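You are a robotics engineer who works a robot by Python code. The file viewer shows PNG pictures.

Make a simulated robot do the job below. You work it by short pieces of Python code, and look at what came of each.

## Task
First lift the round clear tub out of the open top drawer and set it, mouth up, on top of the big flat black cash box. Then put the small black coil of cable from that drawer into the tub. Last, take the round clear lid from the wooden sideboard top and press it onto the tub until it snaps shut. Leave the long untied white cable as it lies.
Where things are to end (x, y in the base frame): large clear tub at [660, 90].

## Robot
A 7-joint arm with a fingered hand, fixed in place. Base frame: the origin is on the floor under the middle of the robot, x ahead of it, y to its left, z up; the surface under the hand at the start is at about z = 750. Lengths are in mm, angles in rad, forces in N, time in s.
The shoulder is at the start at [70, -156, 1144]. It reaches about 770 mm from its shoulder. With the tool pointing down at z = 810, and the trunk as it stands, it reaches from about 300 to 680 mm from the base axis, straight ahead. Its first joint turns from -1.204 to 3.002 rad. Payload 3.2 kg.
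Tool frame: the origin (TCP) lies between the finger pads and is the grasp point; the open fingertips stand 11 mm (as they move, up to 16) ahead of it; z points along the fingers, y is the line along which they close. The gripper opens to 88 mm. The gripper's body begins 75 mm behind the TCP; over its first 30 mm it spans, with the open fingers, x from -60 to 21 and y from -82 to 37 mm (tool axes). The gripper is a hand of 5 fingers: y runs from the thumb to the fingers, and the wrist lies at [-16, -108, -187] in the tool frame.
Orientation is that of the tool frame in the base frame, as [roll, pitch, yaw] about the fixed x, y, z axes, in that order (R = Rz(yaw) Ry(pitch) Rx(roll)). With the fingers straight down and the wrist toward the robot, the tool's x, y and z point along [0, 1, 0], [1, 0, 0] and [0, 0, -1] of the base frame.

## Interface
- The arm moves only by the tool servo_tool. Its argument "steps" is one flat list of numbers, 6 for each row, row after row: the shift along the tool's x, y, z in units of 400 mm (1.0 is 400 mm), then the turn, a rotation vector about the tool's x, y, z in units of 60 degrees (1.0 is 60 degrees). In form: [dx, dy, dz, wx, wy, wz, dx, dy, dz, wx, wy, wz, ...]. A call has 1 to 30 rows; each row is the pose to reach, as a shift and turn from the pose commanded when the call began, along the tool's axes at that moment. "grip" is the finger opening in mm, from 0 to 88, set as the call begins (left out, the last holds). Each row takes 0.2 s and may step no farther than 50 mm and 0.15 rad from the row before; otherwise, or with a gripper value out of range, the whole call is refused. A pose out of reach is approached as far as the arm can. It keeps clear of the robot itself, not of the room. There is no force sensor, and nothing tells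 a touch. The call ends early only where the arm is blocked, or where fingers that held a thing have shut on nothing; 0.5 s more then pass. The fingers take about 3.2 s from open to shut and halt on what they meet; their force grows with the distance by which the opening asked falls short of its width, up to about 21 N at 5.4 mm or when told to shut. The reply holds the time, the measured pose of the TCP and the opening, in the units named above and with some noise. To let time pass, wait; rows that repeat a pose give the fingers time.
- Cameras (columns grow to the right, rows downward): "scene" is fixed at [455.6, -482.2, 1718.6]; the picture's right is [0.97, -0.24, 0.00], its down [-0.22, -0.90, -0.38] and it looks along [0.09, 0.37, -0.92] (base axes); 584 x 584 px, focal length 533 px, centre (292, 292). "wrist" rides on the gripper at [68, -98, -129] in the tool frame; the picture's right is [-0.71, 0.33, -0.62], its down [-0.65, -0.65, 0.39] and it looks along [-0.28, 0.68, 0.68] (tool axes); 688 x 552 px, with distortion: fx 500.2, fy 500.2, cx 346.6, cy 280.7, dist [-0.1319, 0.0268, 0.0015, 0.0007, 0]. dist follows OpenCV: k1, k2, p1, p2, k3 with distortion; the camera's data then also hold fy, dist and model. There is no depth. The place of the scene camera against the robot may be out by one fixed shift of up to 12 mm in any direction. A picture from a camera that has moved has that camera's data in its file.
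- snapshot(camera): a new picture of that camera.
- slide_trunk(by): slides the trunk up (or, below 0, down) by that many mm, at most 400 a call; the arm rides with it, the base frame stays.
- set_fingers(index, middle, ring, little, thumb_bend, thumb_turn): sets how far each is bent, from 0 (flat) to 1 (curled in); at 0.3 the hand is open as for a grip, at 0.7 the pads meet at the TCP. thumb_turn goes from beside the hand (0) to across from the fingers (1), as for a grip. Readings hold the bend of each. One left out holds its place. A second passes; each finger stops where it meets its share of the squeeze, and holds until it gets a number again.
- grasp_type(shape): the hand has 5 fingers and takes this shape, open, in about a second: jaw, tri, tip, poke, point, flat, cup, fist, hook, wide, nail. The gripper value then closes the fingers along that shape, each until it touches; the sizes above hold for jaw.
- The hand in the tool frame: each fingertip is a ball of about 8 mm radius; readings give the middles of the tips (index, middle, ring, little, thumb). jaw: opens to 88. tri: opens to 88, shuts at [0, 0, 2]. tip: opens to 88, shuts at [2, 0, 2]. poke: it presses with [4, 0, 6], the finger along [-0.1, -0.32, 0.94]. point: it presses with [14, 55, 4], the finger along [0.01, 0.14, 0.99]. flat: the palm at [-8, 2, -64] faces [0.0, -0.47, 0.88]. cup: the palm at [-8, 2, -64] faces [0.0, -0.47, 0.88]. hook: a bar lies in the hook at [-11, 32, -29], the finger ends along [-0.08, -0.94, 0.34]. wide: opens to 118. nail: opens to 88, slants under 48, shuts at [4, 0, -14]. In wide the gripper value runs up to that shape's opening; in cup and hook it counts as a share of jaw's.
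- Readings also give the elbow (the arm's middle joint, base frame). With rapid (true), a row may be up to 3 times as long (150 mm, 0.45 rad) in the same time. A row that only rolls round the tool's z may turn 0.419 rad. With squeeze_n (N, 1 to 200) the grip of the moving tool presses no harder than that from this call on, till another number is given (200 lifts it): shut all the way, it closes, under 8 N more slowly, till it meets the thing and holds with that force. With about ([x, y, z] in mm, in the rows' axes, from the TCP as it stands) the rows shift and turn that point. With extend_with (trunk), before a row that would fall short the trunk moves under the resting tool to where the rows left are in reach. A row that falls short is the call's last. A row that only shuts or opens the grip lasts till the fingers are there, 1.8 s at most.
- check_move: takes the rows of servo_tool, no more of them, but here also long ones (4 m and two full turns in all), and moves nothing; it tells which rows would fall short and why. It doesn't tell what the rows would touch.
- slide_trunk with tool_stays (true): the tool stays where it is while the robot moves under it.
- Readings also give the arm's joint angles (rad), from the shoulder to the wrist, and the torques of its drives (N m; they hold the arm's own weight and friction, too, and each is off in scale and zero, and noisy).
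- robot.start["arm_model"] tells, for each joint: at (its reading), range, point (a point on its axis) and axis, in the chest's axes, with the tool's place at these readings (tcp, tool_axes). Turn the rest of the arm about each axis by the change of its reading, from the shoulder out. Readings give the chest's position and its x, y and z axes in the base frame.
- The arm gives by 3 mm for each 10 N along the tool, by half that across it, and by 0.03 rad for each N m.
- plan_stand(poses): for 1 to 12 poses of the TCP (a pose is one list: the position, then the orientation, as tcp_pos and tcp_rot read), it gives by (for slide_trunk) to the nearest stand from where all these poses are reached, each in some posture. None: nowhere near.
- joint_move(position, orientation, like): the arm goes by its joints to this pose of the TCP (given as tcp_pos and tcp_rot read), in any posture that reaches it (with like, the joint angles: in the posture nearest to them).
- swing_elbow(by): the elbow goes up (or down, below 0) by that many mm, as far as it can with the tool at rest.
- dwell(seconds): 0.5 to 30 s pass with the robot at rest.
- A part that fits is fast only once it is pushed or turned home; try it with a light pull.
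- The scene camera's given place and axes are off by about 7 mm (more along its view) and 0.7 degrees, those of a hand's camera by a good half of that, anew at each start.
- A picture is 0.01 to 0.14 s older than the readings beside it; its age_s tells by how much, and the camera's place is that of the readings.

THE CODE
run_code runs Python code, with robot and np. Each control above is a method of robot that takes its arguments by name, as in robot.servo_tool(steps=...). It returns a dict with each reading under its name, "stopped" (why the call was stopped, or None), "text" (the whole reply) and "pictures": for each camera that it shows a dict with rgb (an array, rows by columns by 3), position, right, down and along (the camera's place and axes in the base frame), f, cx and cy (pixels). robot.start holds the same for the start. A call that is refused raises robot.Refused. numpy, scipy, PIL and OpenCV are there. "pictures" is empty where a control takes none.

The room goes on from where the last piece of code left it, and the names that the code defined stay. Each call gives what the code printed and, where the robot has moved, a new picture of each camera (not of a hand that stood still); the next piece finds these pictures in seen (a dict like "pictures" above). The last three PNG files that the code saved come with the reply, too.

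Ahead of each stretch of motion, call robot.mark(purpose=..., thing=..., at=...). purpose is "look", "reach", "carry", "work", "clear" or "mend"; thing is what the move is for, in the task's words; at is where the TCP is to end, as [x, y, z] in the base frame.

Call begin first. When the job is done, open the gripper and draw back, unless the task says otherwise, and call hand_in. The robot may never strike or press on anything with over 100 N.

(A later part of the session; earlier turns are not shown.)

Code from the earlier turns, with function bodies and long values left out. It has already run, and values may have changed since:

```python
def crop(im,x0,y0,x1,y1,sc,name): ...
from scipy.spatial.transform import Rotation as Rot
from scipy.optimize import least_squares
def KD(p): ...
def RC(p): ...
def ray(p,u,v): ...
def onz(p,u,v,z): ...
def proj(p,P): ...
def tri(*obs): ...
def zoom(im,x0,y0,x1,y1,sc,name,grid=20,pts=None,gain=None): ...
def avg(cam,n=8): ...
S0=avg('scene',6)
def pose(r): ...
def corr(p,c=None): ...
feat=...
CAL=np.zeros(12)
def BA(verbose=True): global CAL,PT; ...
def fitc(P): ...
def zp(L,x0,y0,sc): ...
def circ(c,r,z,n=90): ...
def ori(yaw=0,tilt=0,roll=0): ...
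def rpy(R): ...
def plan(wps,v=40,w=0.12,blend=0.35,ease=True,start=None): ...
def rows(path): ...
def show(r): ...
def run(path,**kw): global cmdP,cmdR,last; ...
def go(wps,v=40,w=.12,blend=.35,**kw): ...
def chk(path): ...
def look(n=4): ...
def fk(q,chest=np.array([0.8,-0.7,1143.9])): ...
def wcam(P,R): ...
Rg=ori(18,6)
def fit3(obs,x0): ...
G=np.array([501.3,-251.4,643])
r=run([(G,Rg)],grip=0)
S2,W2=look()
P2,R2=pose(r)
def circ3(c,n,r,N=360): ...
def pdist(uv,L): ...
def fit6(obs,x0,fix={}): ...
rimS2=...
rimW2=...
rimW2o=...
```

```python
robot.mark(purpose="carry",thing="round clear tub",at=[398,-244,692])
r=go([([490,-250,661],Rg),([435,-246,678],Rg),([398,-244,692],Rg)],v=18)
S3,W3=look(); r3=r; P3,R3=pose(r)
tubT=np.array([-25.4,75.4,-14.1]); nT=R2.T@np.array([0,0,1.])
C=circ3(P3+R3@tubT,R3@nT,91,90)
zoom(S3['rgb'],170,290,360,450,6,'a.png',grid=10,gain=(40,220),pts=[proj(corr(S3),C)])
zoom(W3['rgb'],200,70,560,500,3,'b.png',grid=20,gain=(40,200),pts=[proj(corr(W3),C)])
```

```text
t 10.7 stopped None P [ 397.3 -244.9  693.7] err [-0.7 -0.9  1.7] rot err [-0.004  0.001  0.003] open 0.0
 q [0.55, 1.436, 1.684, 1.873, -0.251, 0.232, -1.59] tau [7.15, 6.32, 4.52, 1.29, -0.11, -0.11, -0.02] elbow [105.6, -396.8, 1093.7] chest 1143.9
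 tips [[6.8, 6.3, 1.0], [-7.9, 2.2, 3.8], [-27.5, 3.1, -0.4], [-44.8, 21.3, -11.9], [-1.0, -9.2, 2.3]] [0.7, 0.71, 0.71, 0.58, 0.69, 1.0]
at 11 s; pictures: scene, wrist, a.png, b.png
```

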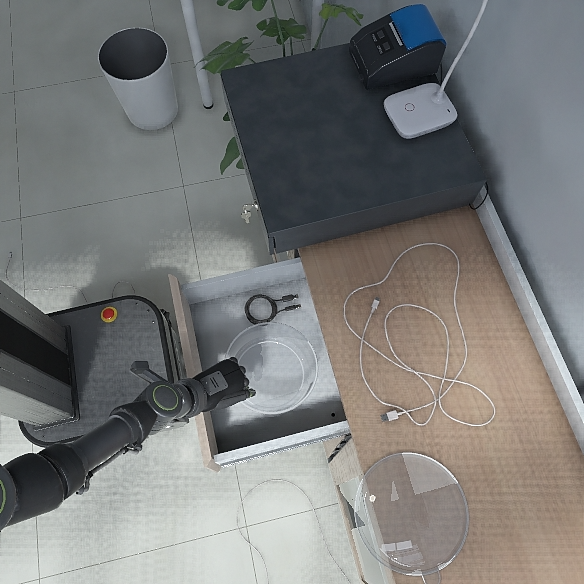

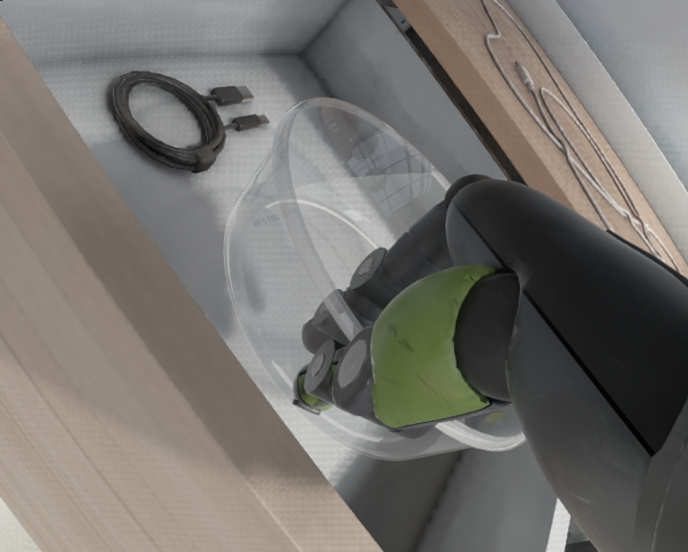

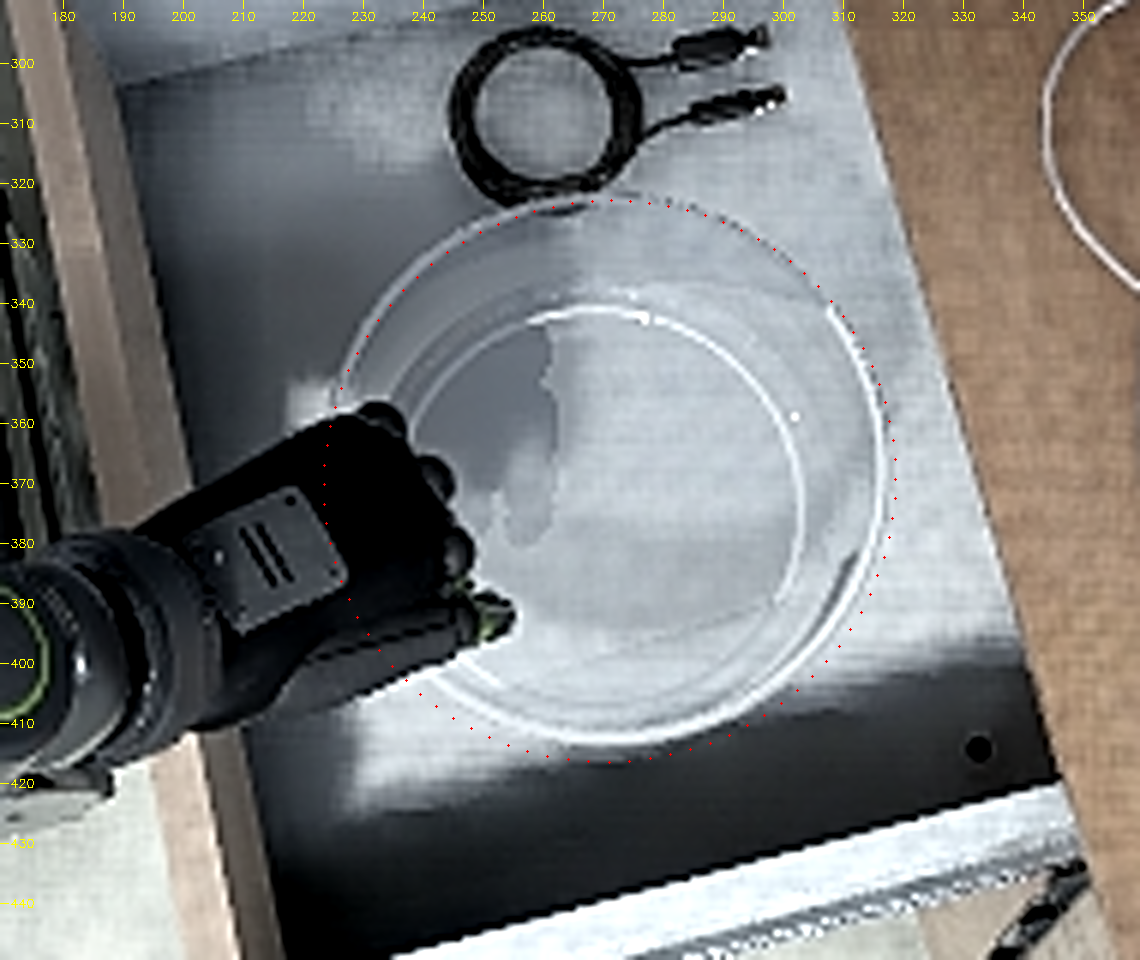

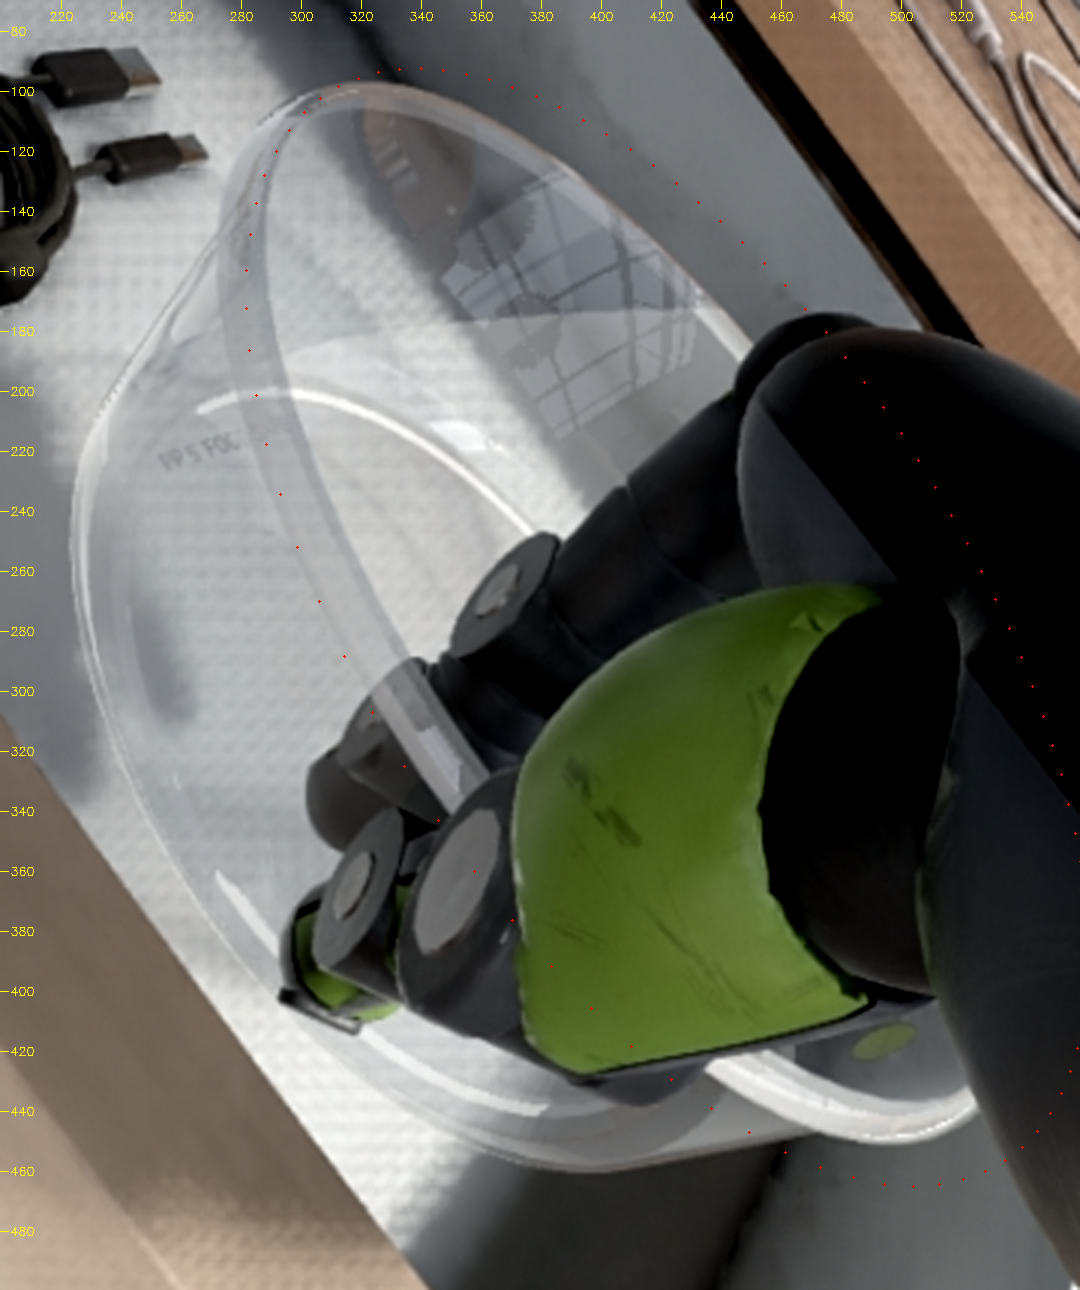

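```python
feat['p1'].append((W3,249.5,91)); feat['p2'].append((W3,266.5,118)); feat['wp'].append((W3,517,62))
BA(False); print(CAL,{k:PT[k] for k in ('hole','p1','p2','tie','cA','box_f')})
rimS3=zp([(340,380),(400,275),(490,212),(660,200),(760,243),(835,315),(880,420),(878,530),(830,635),(740,715),(620,746),(520,730),(440,682)],170,290,6)
rimW3=zp([(370,82),(300,95),(255,130),(220,220),(220,340),(250,480),(310,610),(380,720),(450,815),(460,103),(560,160),(660,245),(740,335),(705,1075),(800,1127),(890,1143),(965,1118)],200,70,3)
x,e=fit6([(corr(S3),rimS3),(corr(W3),rimW3)],[475,-240,712,0,0,91]); print(x,e, R3.T@(x[:3]-P3))
tubT=R3.T@(x[:3]-P3); n=np.array([x[3],x[4],1]); n/=np.linalg.norm(n); nT=R3.T@n
def level(R,nT):
    n=R@nT; ax=np.cross(n,[0,0,1]); return Rot.from_rotvec(ax/np.linalg.norm(ax)*np.arccos(n[2])).as_matrix()@R
Rp=level(ori(25,6),nT); Pp=np.array([660,90,844+55])-Rp@tubT; print(Pp,Rp)
path=plan([([398,-242,790],level(Rg,nT)),([430,-170,925],None),(Pp+[-25,-35,62],Rp),(Pp+[0,0,25],Rp)],v=36)
print(len(path)); chk(path)
```

```text
[ 1.238 -6.753 -1.759  0.015 -0.003 -0.012  5.081  1.594 -2.697  0.003  0.001  0.004] {'hole': array([ 577.086, -346.252,  611.896]), 'p1': array([572.965, -78.009, 617.734]), 'p2': array([ 573.568, -101.409,  615.482]), 'tie': array([ 484.018, -122.805,  629.382]), 'cA': array([ 653.823, -244.395,  750.92 ]), 'box_f': array([529.024, -30.289, 843.867])}
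[ 476.27  -240.525  707.958    0.078    0.009   89.954] 0.91 [-20.517  77.448  -6.298]
[583.43   76.573 878.617] [[-0.422  0.891  0.169]
 [ 0.906  0.418  0.058]
 [-0.019  0.178 -0.984]]
17
every row is in reach
fingertips at the last pose, as now bent (base frame): [[586.0, 86.0, 904.0], [589.0, 71.0, 901.0], [597.0, 54.0, 905.0], [619.0, 45.0, 921.0], [576.0, 72.0, 901.0]]
at 11 s; pictures: scene, wrist
```

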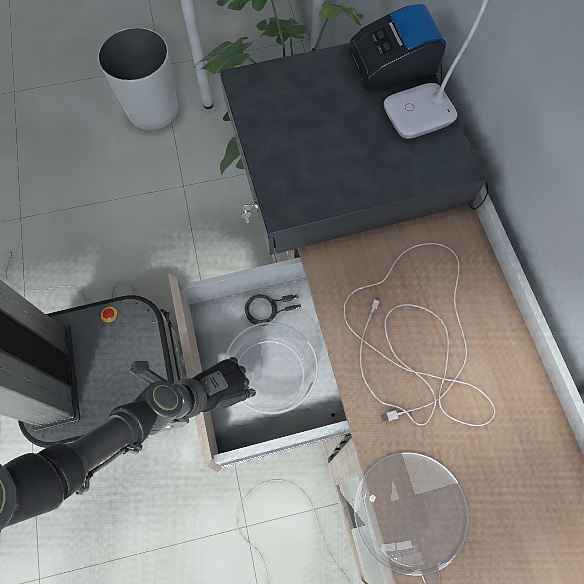

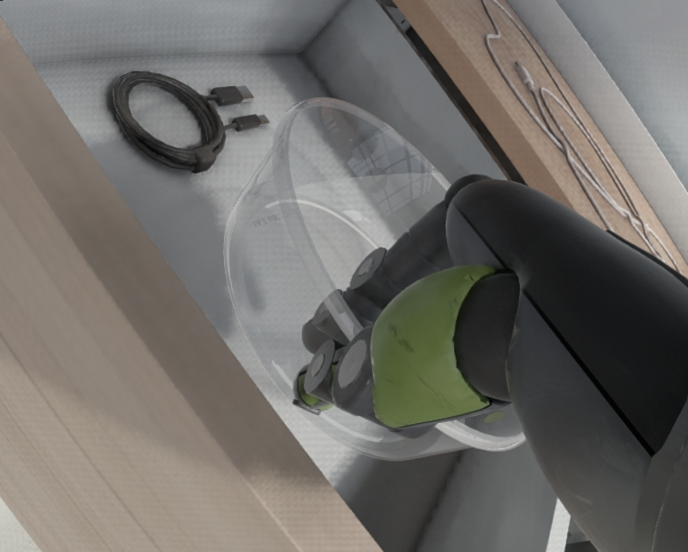

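```python
robot.mark(purpose="carry",thing="round clear tub",at=Pp.tolist())
r=run(path)
S4,W4=look(); r4=r; P4,R4=pose(r)
C=circ3(P4+R4@tubT,R4@nT,90,90)
zoom(S4['rgb'],230,70,420,240,6,'a.png',grid=10,gain=(20,180),pts=[proj(corr(S4),C)])
zoom(W4['rgb'],200,70,560,500,3,'b.png',grid=20,gain=(20,180),pts=[proj(corr(W4),C)])
```

```text
t 14.6 stopped None P [583.1  78.5 904.6] err [-0.33   1.927  0.983] rot err [0.002 0.    0.001] open 0.0
 q [1.058, 0.431, 1.965, 1.578, 0.604, 1.049, -2.466] tau [13.36, -0.77, 6.51, 2.89, -0.6, -0.89, 0.07] elbow [282.8, -236.4, 1035.6] chest 1144.0
 tips [[9.3, 7.9, 0.4], [-9.2, 2.2, 3.5], [-27.0, 1.9, 0.3], [-44.8, 21.3, -11.9], [-0.1, -8.2, 1.8]] [0.69, 0.71, 0.71, 0.58, 0.69, 1.0]
at 15 s; pictures: scene, wrist, a.png, b.png
```

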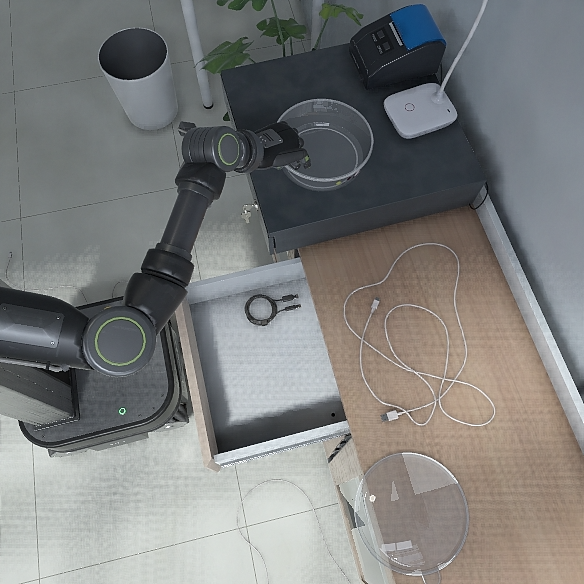

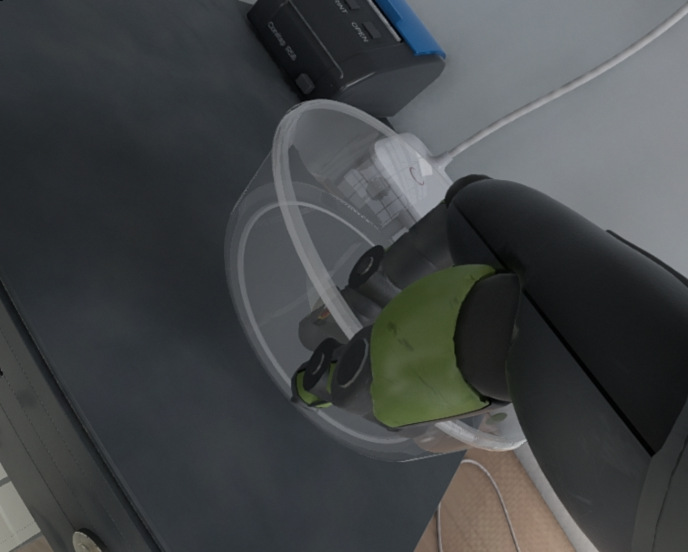

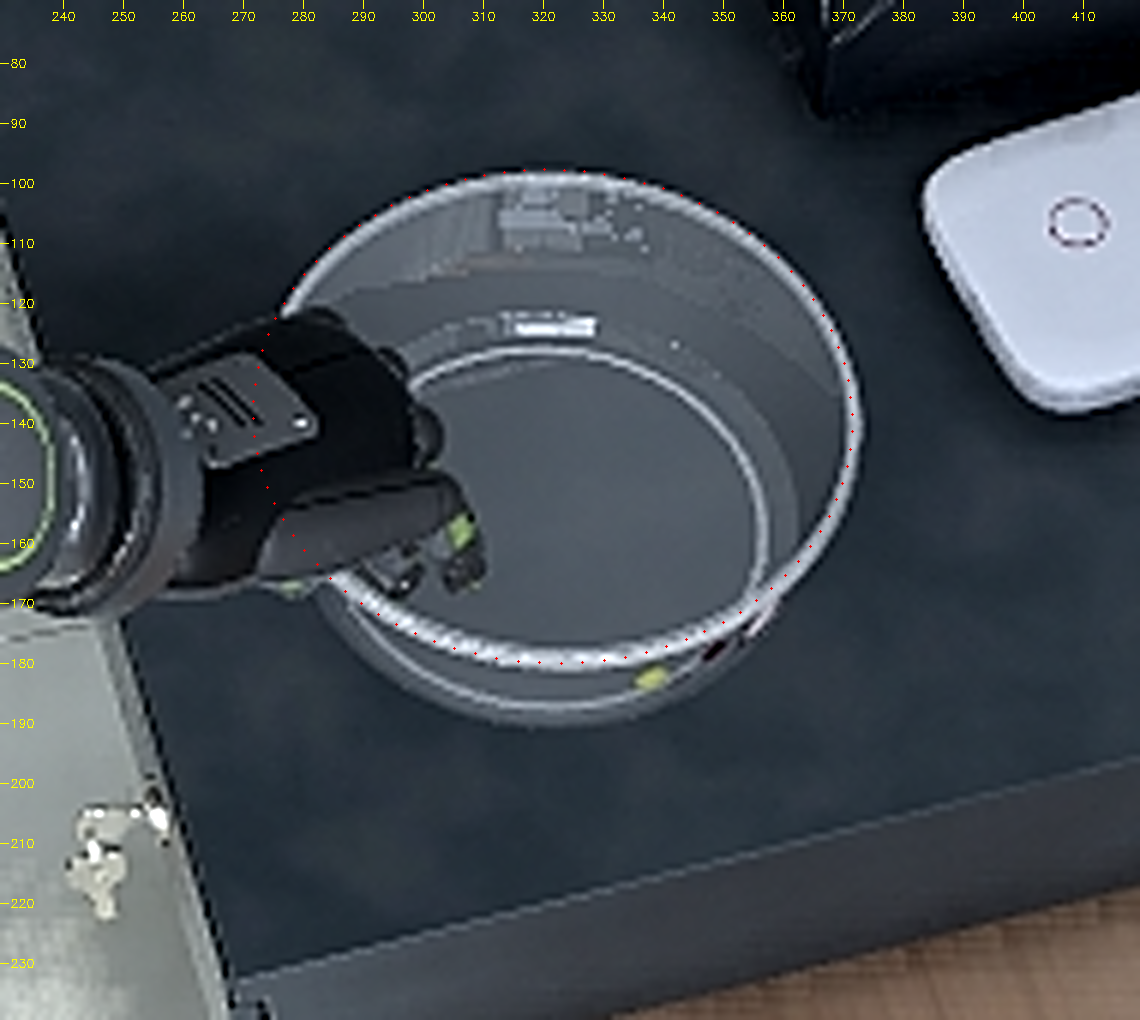

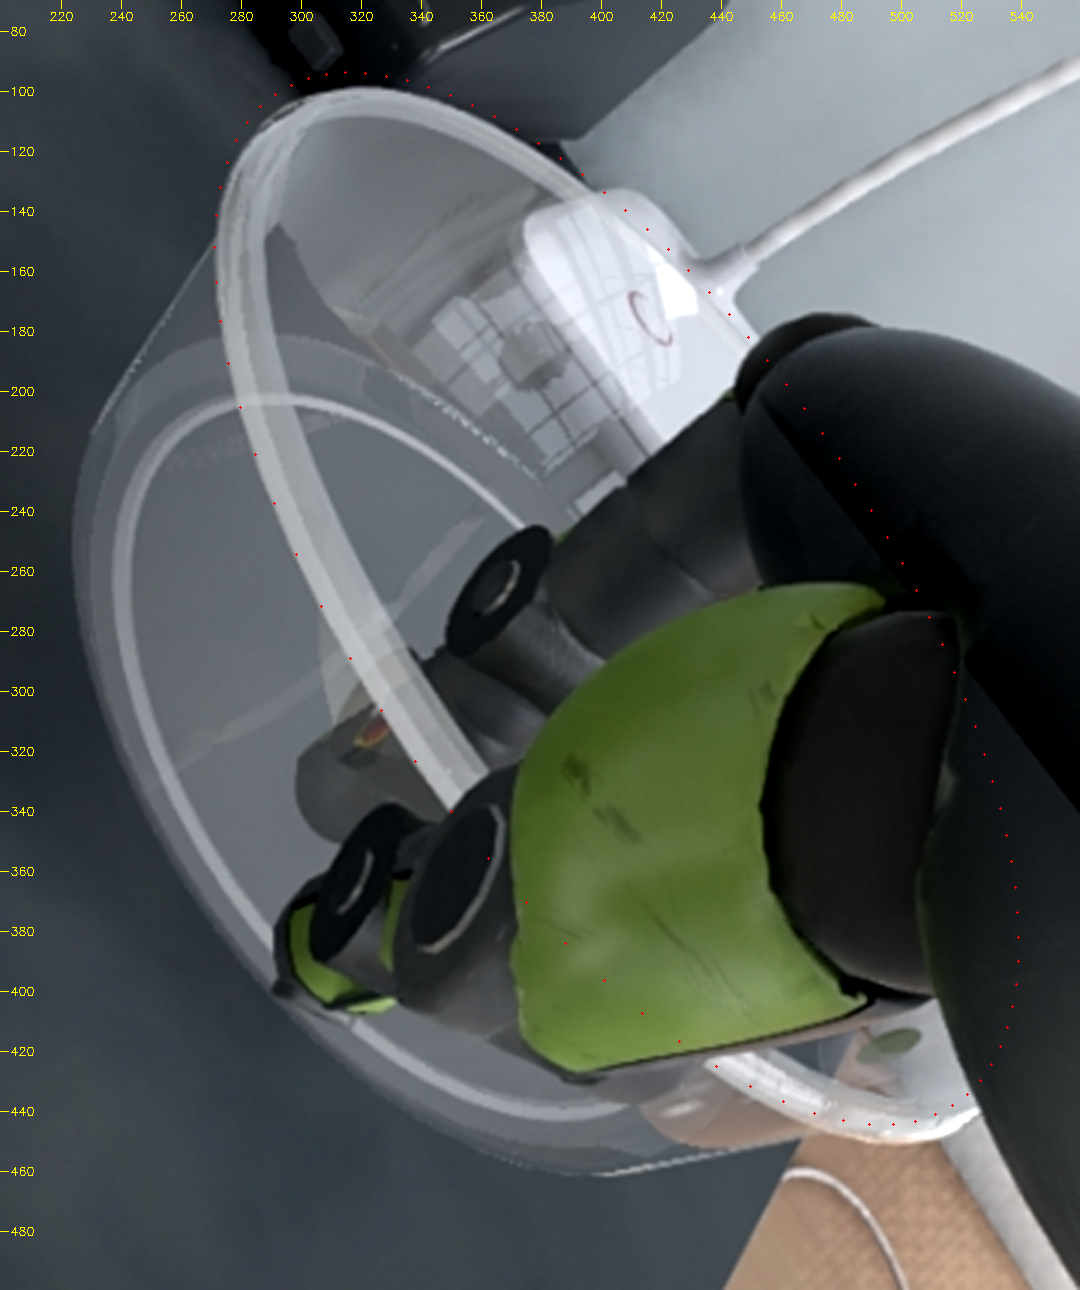

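```python
Pp2=Pp+[0,-1,-1]
r=go([(Pp2,Rp)],v=9)
S5,W5=look(); P5,R5=pose(r)
C=circ3(P5+R5@tubT,R5@nT,90,90)
zoom(S5['rgb'],230,70,420,240,6,'a.png',grid=10,gain=(20,180),pts=[proj(corr(S5),C)])
zoom(W5['rgb'],200,70,560,500,3,'b.png',grid=20,gain=(20,180),pts=[proj(corr(W5),C)])
```

```text
t 15.7 stopped None P [584.1  75.8 879. ] err [0.67  0.227 1.383] rot err [ 0.003 -0.004 -0.001] open 0.0
 q [1.028, 0.435, 1.93, 1.55, 0.567, 0.986, -2.443] tau [13.18, -0.38, 6.2, 3.28, -0.5, -0.69, 0.08] elbow [278.1, -235.2, 1028.7] chest 1144.1
 tips [[9.3, 7.9, 0.4], [-9.2, 2.2, 3.5], [-27.0, 1.9, 0.3], [-44.8, 21.3, -11.9], [-0.1, -8.2, 1.8]] [0.69, 0.71, 0.71, 0.58, 0.69, 1.0]
at 16 s; pictures: scene, wrist, a.png, b.png
```

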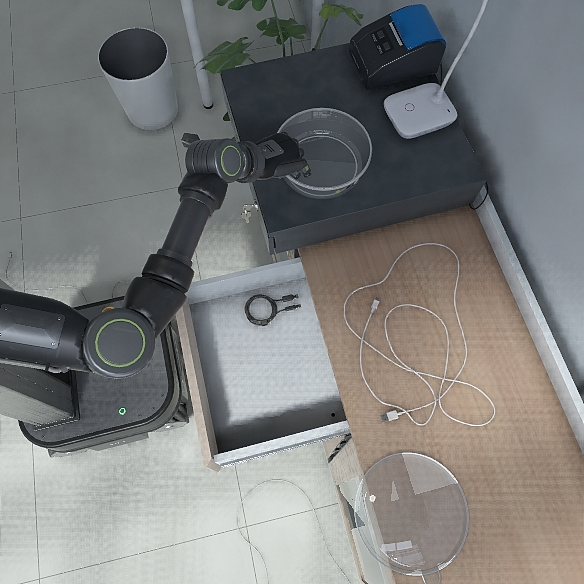

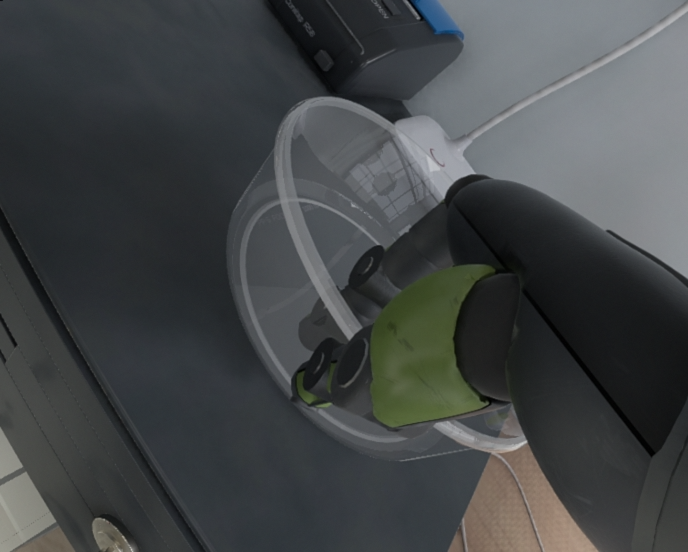

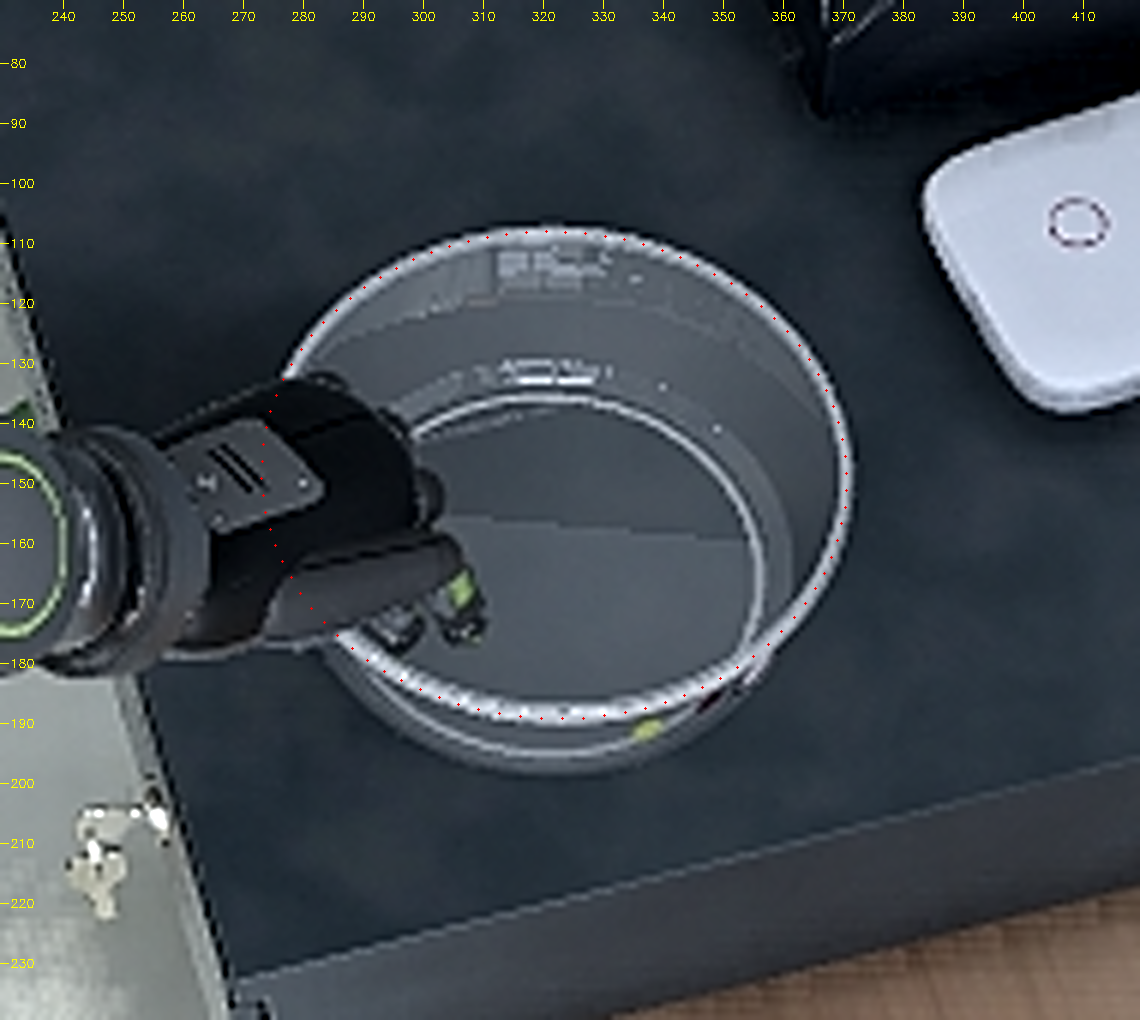

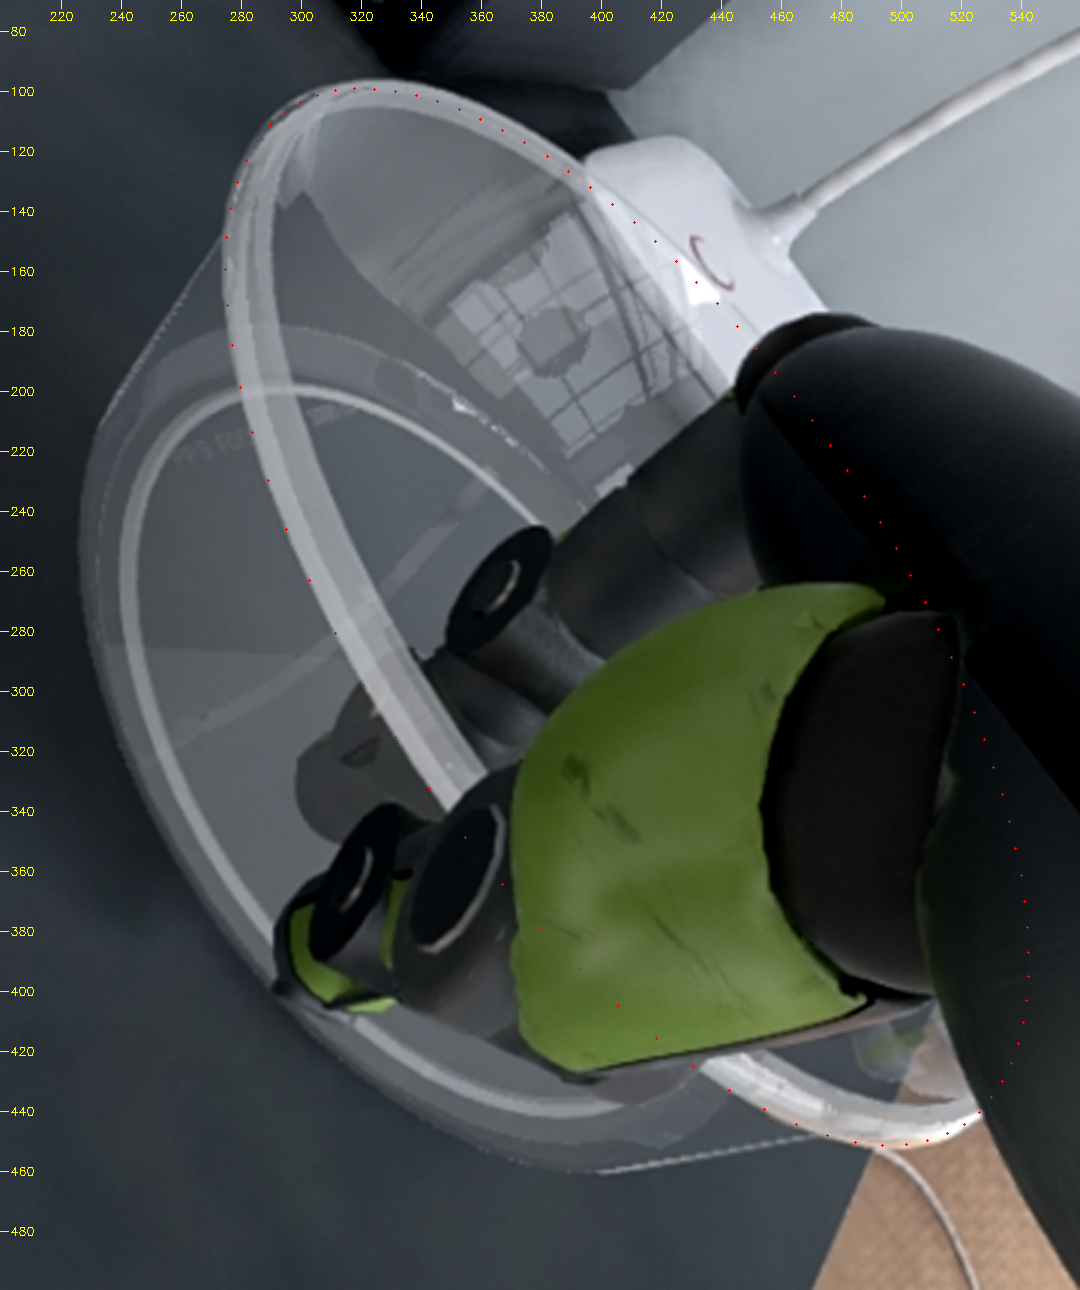

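```python
ps=[robot.snapshot(camera='wrist')['pictures']['wrist'] for i in range(4)]
for p in ps: print(p['position'],p['along'])
Sc=corr(S0);Wc=corr(W3)
outS=zp([(350,200),(200,265),(137,400),(180,545),(330,630),(520,555),(588,400),(490,245)],235,280,14)
inS=zp([(350,250),(240,305),(203,400),(235,505),(340,562),(470,525),(517,410),(470,295)],235,280,14)
print(fitc([onz(Sc,u,v,619) for u,v in outS]),fitc([onz(Sc,u,v,619) for u,v in inS]))
cc=fitc([onz(Sc,u,v,619) for u,v in outS])[0]
zoom(W3['rgb'],95,55,285,185,6,'a.png',grid=20,gain=(0,170),pts=[proj(Wc,circ(cc,30.5,625)),proj(Wc,circ(cc,36,615))])
print('wall',onz(Sc,190,305,612),onz(Sc,305,277,612),onz(Wc,100,58,612),onz(Wc,300,53,612))
```

```text
[446.5  89.  986.9] [ 0.84   0.072 -0.538]
[446.5  89.  986.9] [ 0.84   0.072 -0.538]
[446.5  89.  986.9] [ 0.84   0.072 -0.538]
[446.5  89.  986.9] [ 0.84   0.072 -0.538]
(array([485.285, -89.02 ]), np.float64(35.253494935403616), np.float64(0.5357953021616082)) (array([485.744, -88.093]), np.float64(25.434517350863487), np.float64(0.6350384748181861))
wall [337.483 -38.704 612.   ] [600.836 -37.176 612.   ] [472.628 -38.814 612.   ] [684.167 -42.185 612.   ]
at 16 s; pictures: a.png
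```

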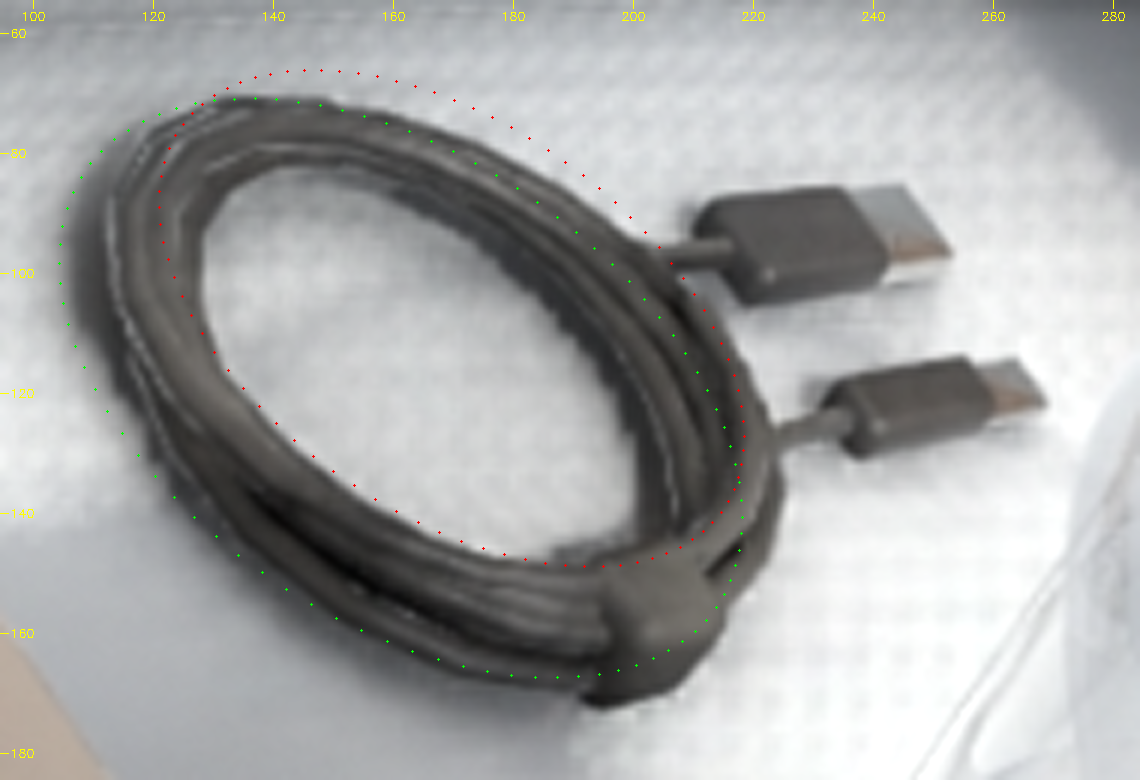

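```python
for z in (735,725,715): print(z,onz(Sc,177,278,z),onz(Sc,211.5,457,z),onz(Wc,40,75,z),onz(Wc,330,483,z))
Rc=ori(10,-4)
robot.mark(purpose="clear",thing="round clear tub",at=[575,72,935])
r=run([(Pp2,Rp)],grip=36)
robot.mark(purpose="reach",thing="small black coil of cable",at=[456,-94,700])
path=plan([([576,72,940],Rp),([470,-40,925],ori(15,3)),([456,-94,800],Rc),([456,-94,700],Rc)],v=40)
r=run(path)
r=robot.grasp_type(shape='tri'); show(r)
S6,W6=look(); r6=r; P6,R6=pose(r)
zoom(S6['rgb'],230,70,420,240,6,'a.png',grid=10,gain=(20,180),pts=[proj(corr(S6),circ((660,90),90,899))])
zoom(W6['rgb'],100,200,460,552,3,'b.png',grid=20,pts=[proj(corr(W6),circ((486,-89),30.5,623))])
```

```text
735 [335.953 -25.504 735.   ] [ 335.881 -380.254  735.   ] [ 334.566 -151.327  735.   ] [ 334.018 -254.045  735.   ]
725 [334.722 -20.784 725.   ] [ 334.649 -379.147  725.   ] [ 342.287 -142.868  725.   ] [ 341.67  -258.371  725.   ]
715 [333.491 -16.064 715.   ] [ 333.417 -378.04   715.   ] [ 350.007 -134.41   715.   ] [ 349.323 -262.698  715.   ]
t 17.9 stopped None P [584.   75.8 879.3] err [0.57  0.227 1.683] rot err [ 0.003 -0.004 -0.001] open 33.3
 q [1.028, 0.435, 1.93, 1.552, 0.567, 0.986, -2.443] tau [13.84, -0.84, 6.16, 3.13, -0.51, -0.75, 0.0] elbow [278.7, -234.7, 1032.8] chest 1144.0
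 tips [[8.3, 23.1, 3.3], [-10.6, 26.6, 3.4], [-27.4, 26.1, 0.9], [-44.0, 29.1, -13.4], [0.1, -27.1, 2.8]] [0.55, 0.54, 0.53, 0.52, 0.55, 1.0]
t 21.0 stopped None P [456.6 -94.  699.7] err [ 0.6  0.  -0.3] rot err [-0.003 -0.001  0.002] open 33.3
 q [0.606, 0.908, 1.887, 1.806, 0.394, 0.874, -2.155] tau [9.22, 2.96, 5.16, 3.63, -0.48, -0.39, 0.02] elbow [172.9, -334.6, 1002.5] chest 1142.8
 tips [[8.3, 23.1, 3.3], [-10.6, 26.6, 3.4], [-27.4, 26.1, 0.9], [-43.7, 26.3, -11.8], [0.1, -27.1, 2.8]] [0.55, 0.54, 0.53, 0.53, 0.55, 1.0]
t 21.9 stopped None P [456.2 -93.6 699.9] err [ 0.2  0.4 -0.1] rot err [-0.001 -0.     0.002] open 87.7
 q [0.604, 0.908, 1.887, 1.81, 0.391, 0.876, -2.152] tau [9.54, 2.61, 5.33, 3.13, -0.41, -0.4, -0.01] elbow [172.9, -334.6, 1002.5] chest 1142.8
 tips [[9.8, 48.7, -0.6], [-10.4, 51.2, 4.3], [-29.2, -5.3, -43.3], [-42.6, -6.9, -48.7], [0.1, -52.1, 3.1]] [0.32, 0.3, 0.93, 0.93, 0.3, 0.98]
at 22 s; pictures: scene, wrist, a.png, b.png
```

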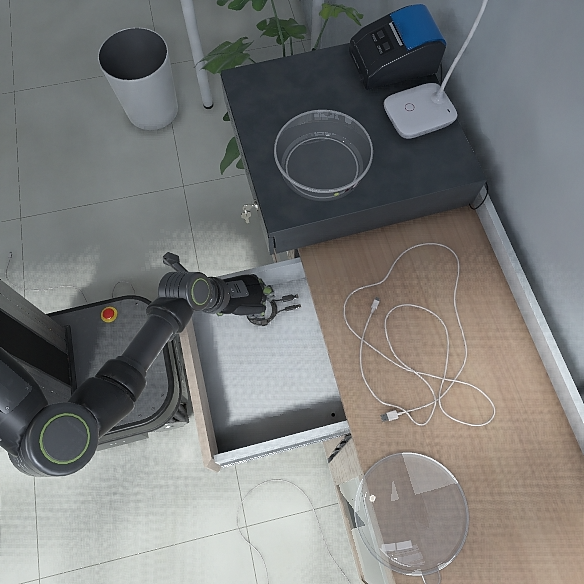

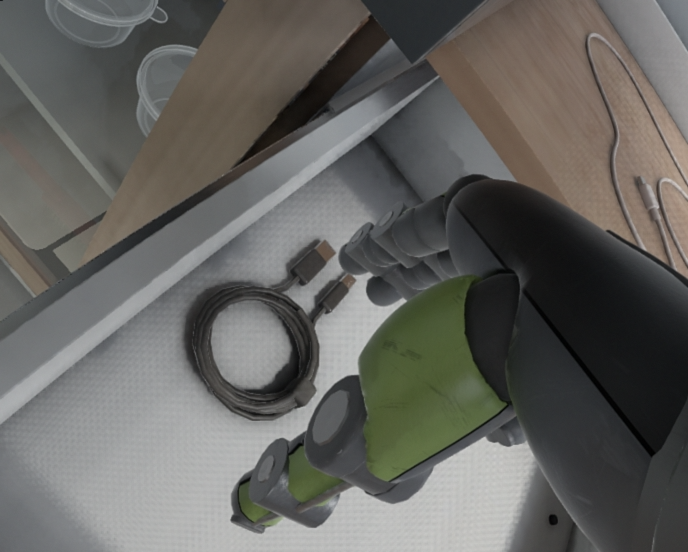

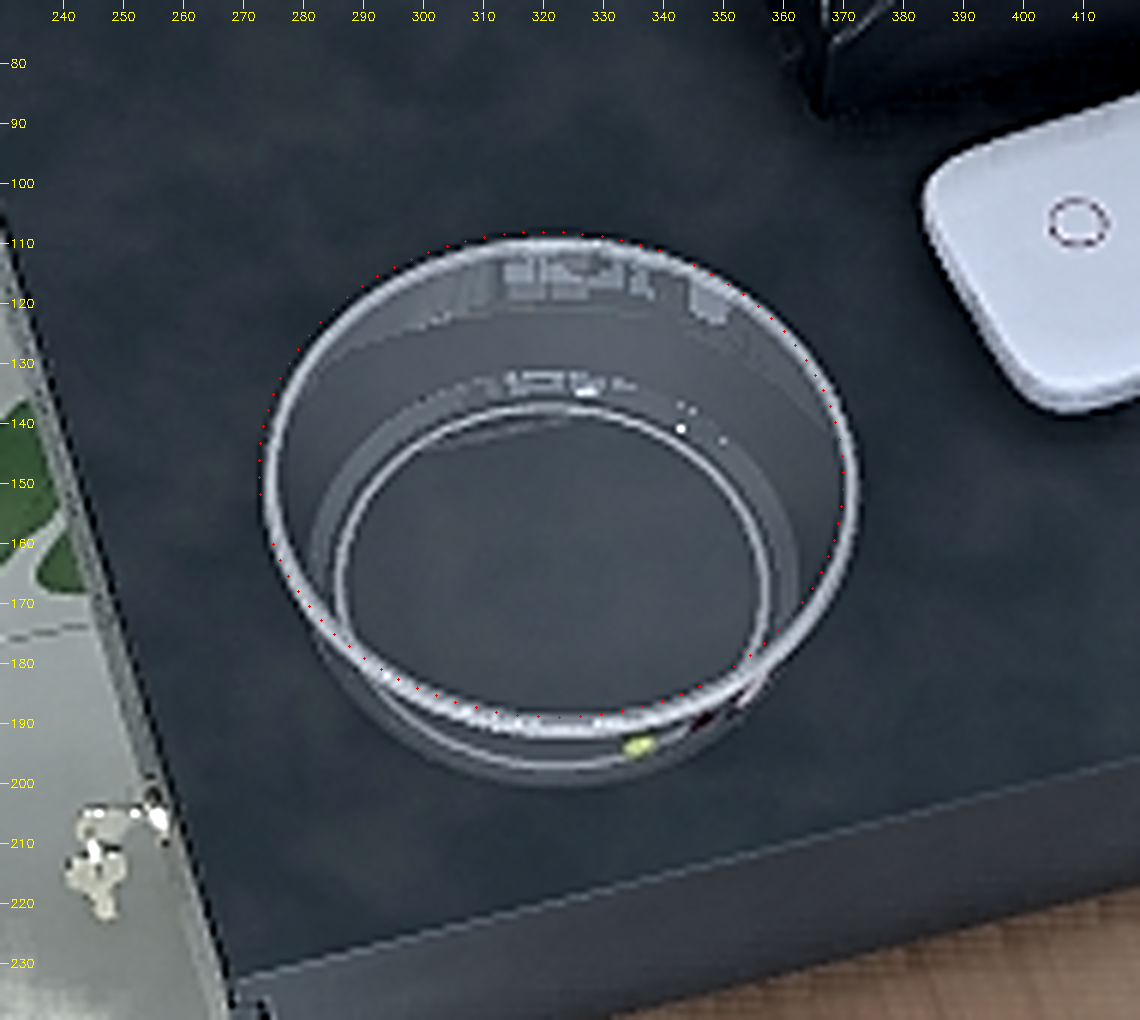

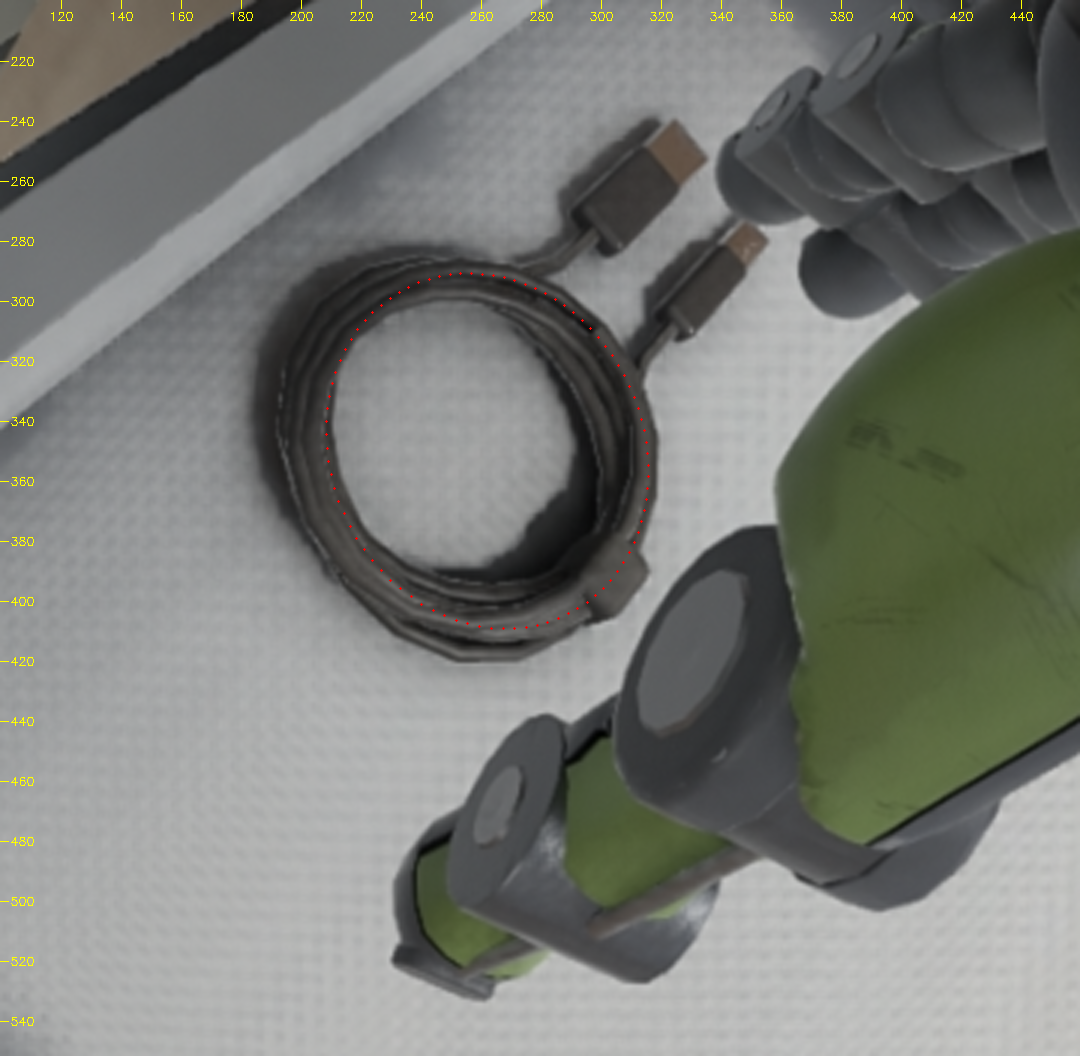

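```python
feat['p1'].append((W6,329.8,246)); feat['p2'].append((W6,351.5,276.3)); feat['hole'].append((W6,552.5,520)); feat['wp'].append((W6,640,178)); feat['tie'].append((W6,306,394))
BA(False); print(CAL,{k:PT[k] for k in ('hole','p1','p2','tie','cA','box_f')})
outW=zp([(450,262),(330,300),(280,420),(300,530),(370,612),(480,660),(570,635),(655,440),(620,340),(540,280)],100,200,3)
print(fitc([onz(corr(W6),u,v,618) for u,v in outW]))
Gc=np.array([455.5,-93.5,624.5])
robot.mark(purpose="reach",thing="small black coil of cable",at=Gc.tolist())
r=go([(Gc+[0,0,14],Rc)],v=8,grip=32)
r=go([(Gc,Rc)],v=7)
S7,W7=look()
zoom(W7['rgb'],150,150,500,520,3,'b.png',grid=20,gain=(0,180))
```

```text
[ 3.075 -8.987 -1.773  0.013 -0.    -0.009  4.993  1.82  -4.365  0.001  0.001  0.008] {'hole': array([ 577.618, -346.485,  612.002]), 'p1': array([573.348, -76.306, 616.003]), 'p2': array([ 573.714, -100.22 ,  614.036]), 'tie': array([ 484.644, -120.659,  626.289]), 'cA': array([ 654.125, -244.252,  752.838]), 'box_f': array([528.587, -30.569, 845.142])}
(array([486.23 , -88.578]), np.float64(35.878261733241025), np.float64(0.9823205929265003))
t 24.3 stopped None P [456.3 -92.4 639.5] err [0.8 1.1 1. ] rot err [-0.001 -0.     0.002] open 36.6
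 q [0.541, 0.784, 1.855, 1.578, 0.284, 0.738, -2.121] tau [9.04, 2.41, 5.13, 3.97, -0.45, -0.32, 0.1] elbow [177.1, -308.7, 979.2] chest 1143.7
 tips [[9.0, 27.1, 2.7], [-10.2, 23.6, 3.1], [-28.3, -4.1, -46.9], [-42.0, -6.5, -53.4], [0.2, -23.7, 1.7]] [0.53, 0.55, 0.95, 0.97, 0.55, 1.0]
t 25.4 stopped None P [455.5 -92.6 625.2] err [0.  0.9 0.7] rot err [-0.001 -0.     0.001] open 26.2
 q [0.536, 0.754, 1.841, 1.522, 0.26, 0.703, -2.105] tau [9.32, 2.0, 4.86, 3.46, -0.34, -0.33, 0.04] elbow [177.2, -306.8, 977.2] chest 1143.7
 tips [[8.5, 21.1, 3.2], [-10.3, 17.0, 2.5], [-28.2, -4.3, -49.2], [-42.1, -7.1, -55.3], [1.8, -10.3, -1.8]] [0.57, 0.63, 0.97, 0.98, 0.58, 1.0]
at 26 s; pictures: scene, wrist, b.png
```

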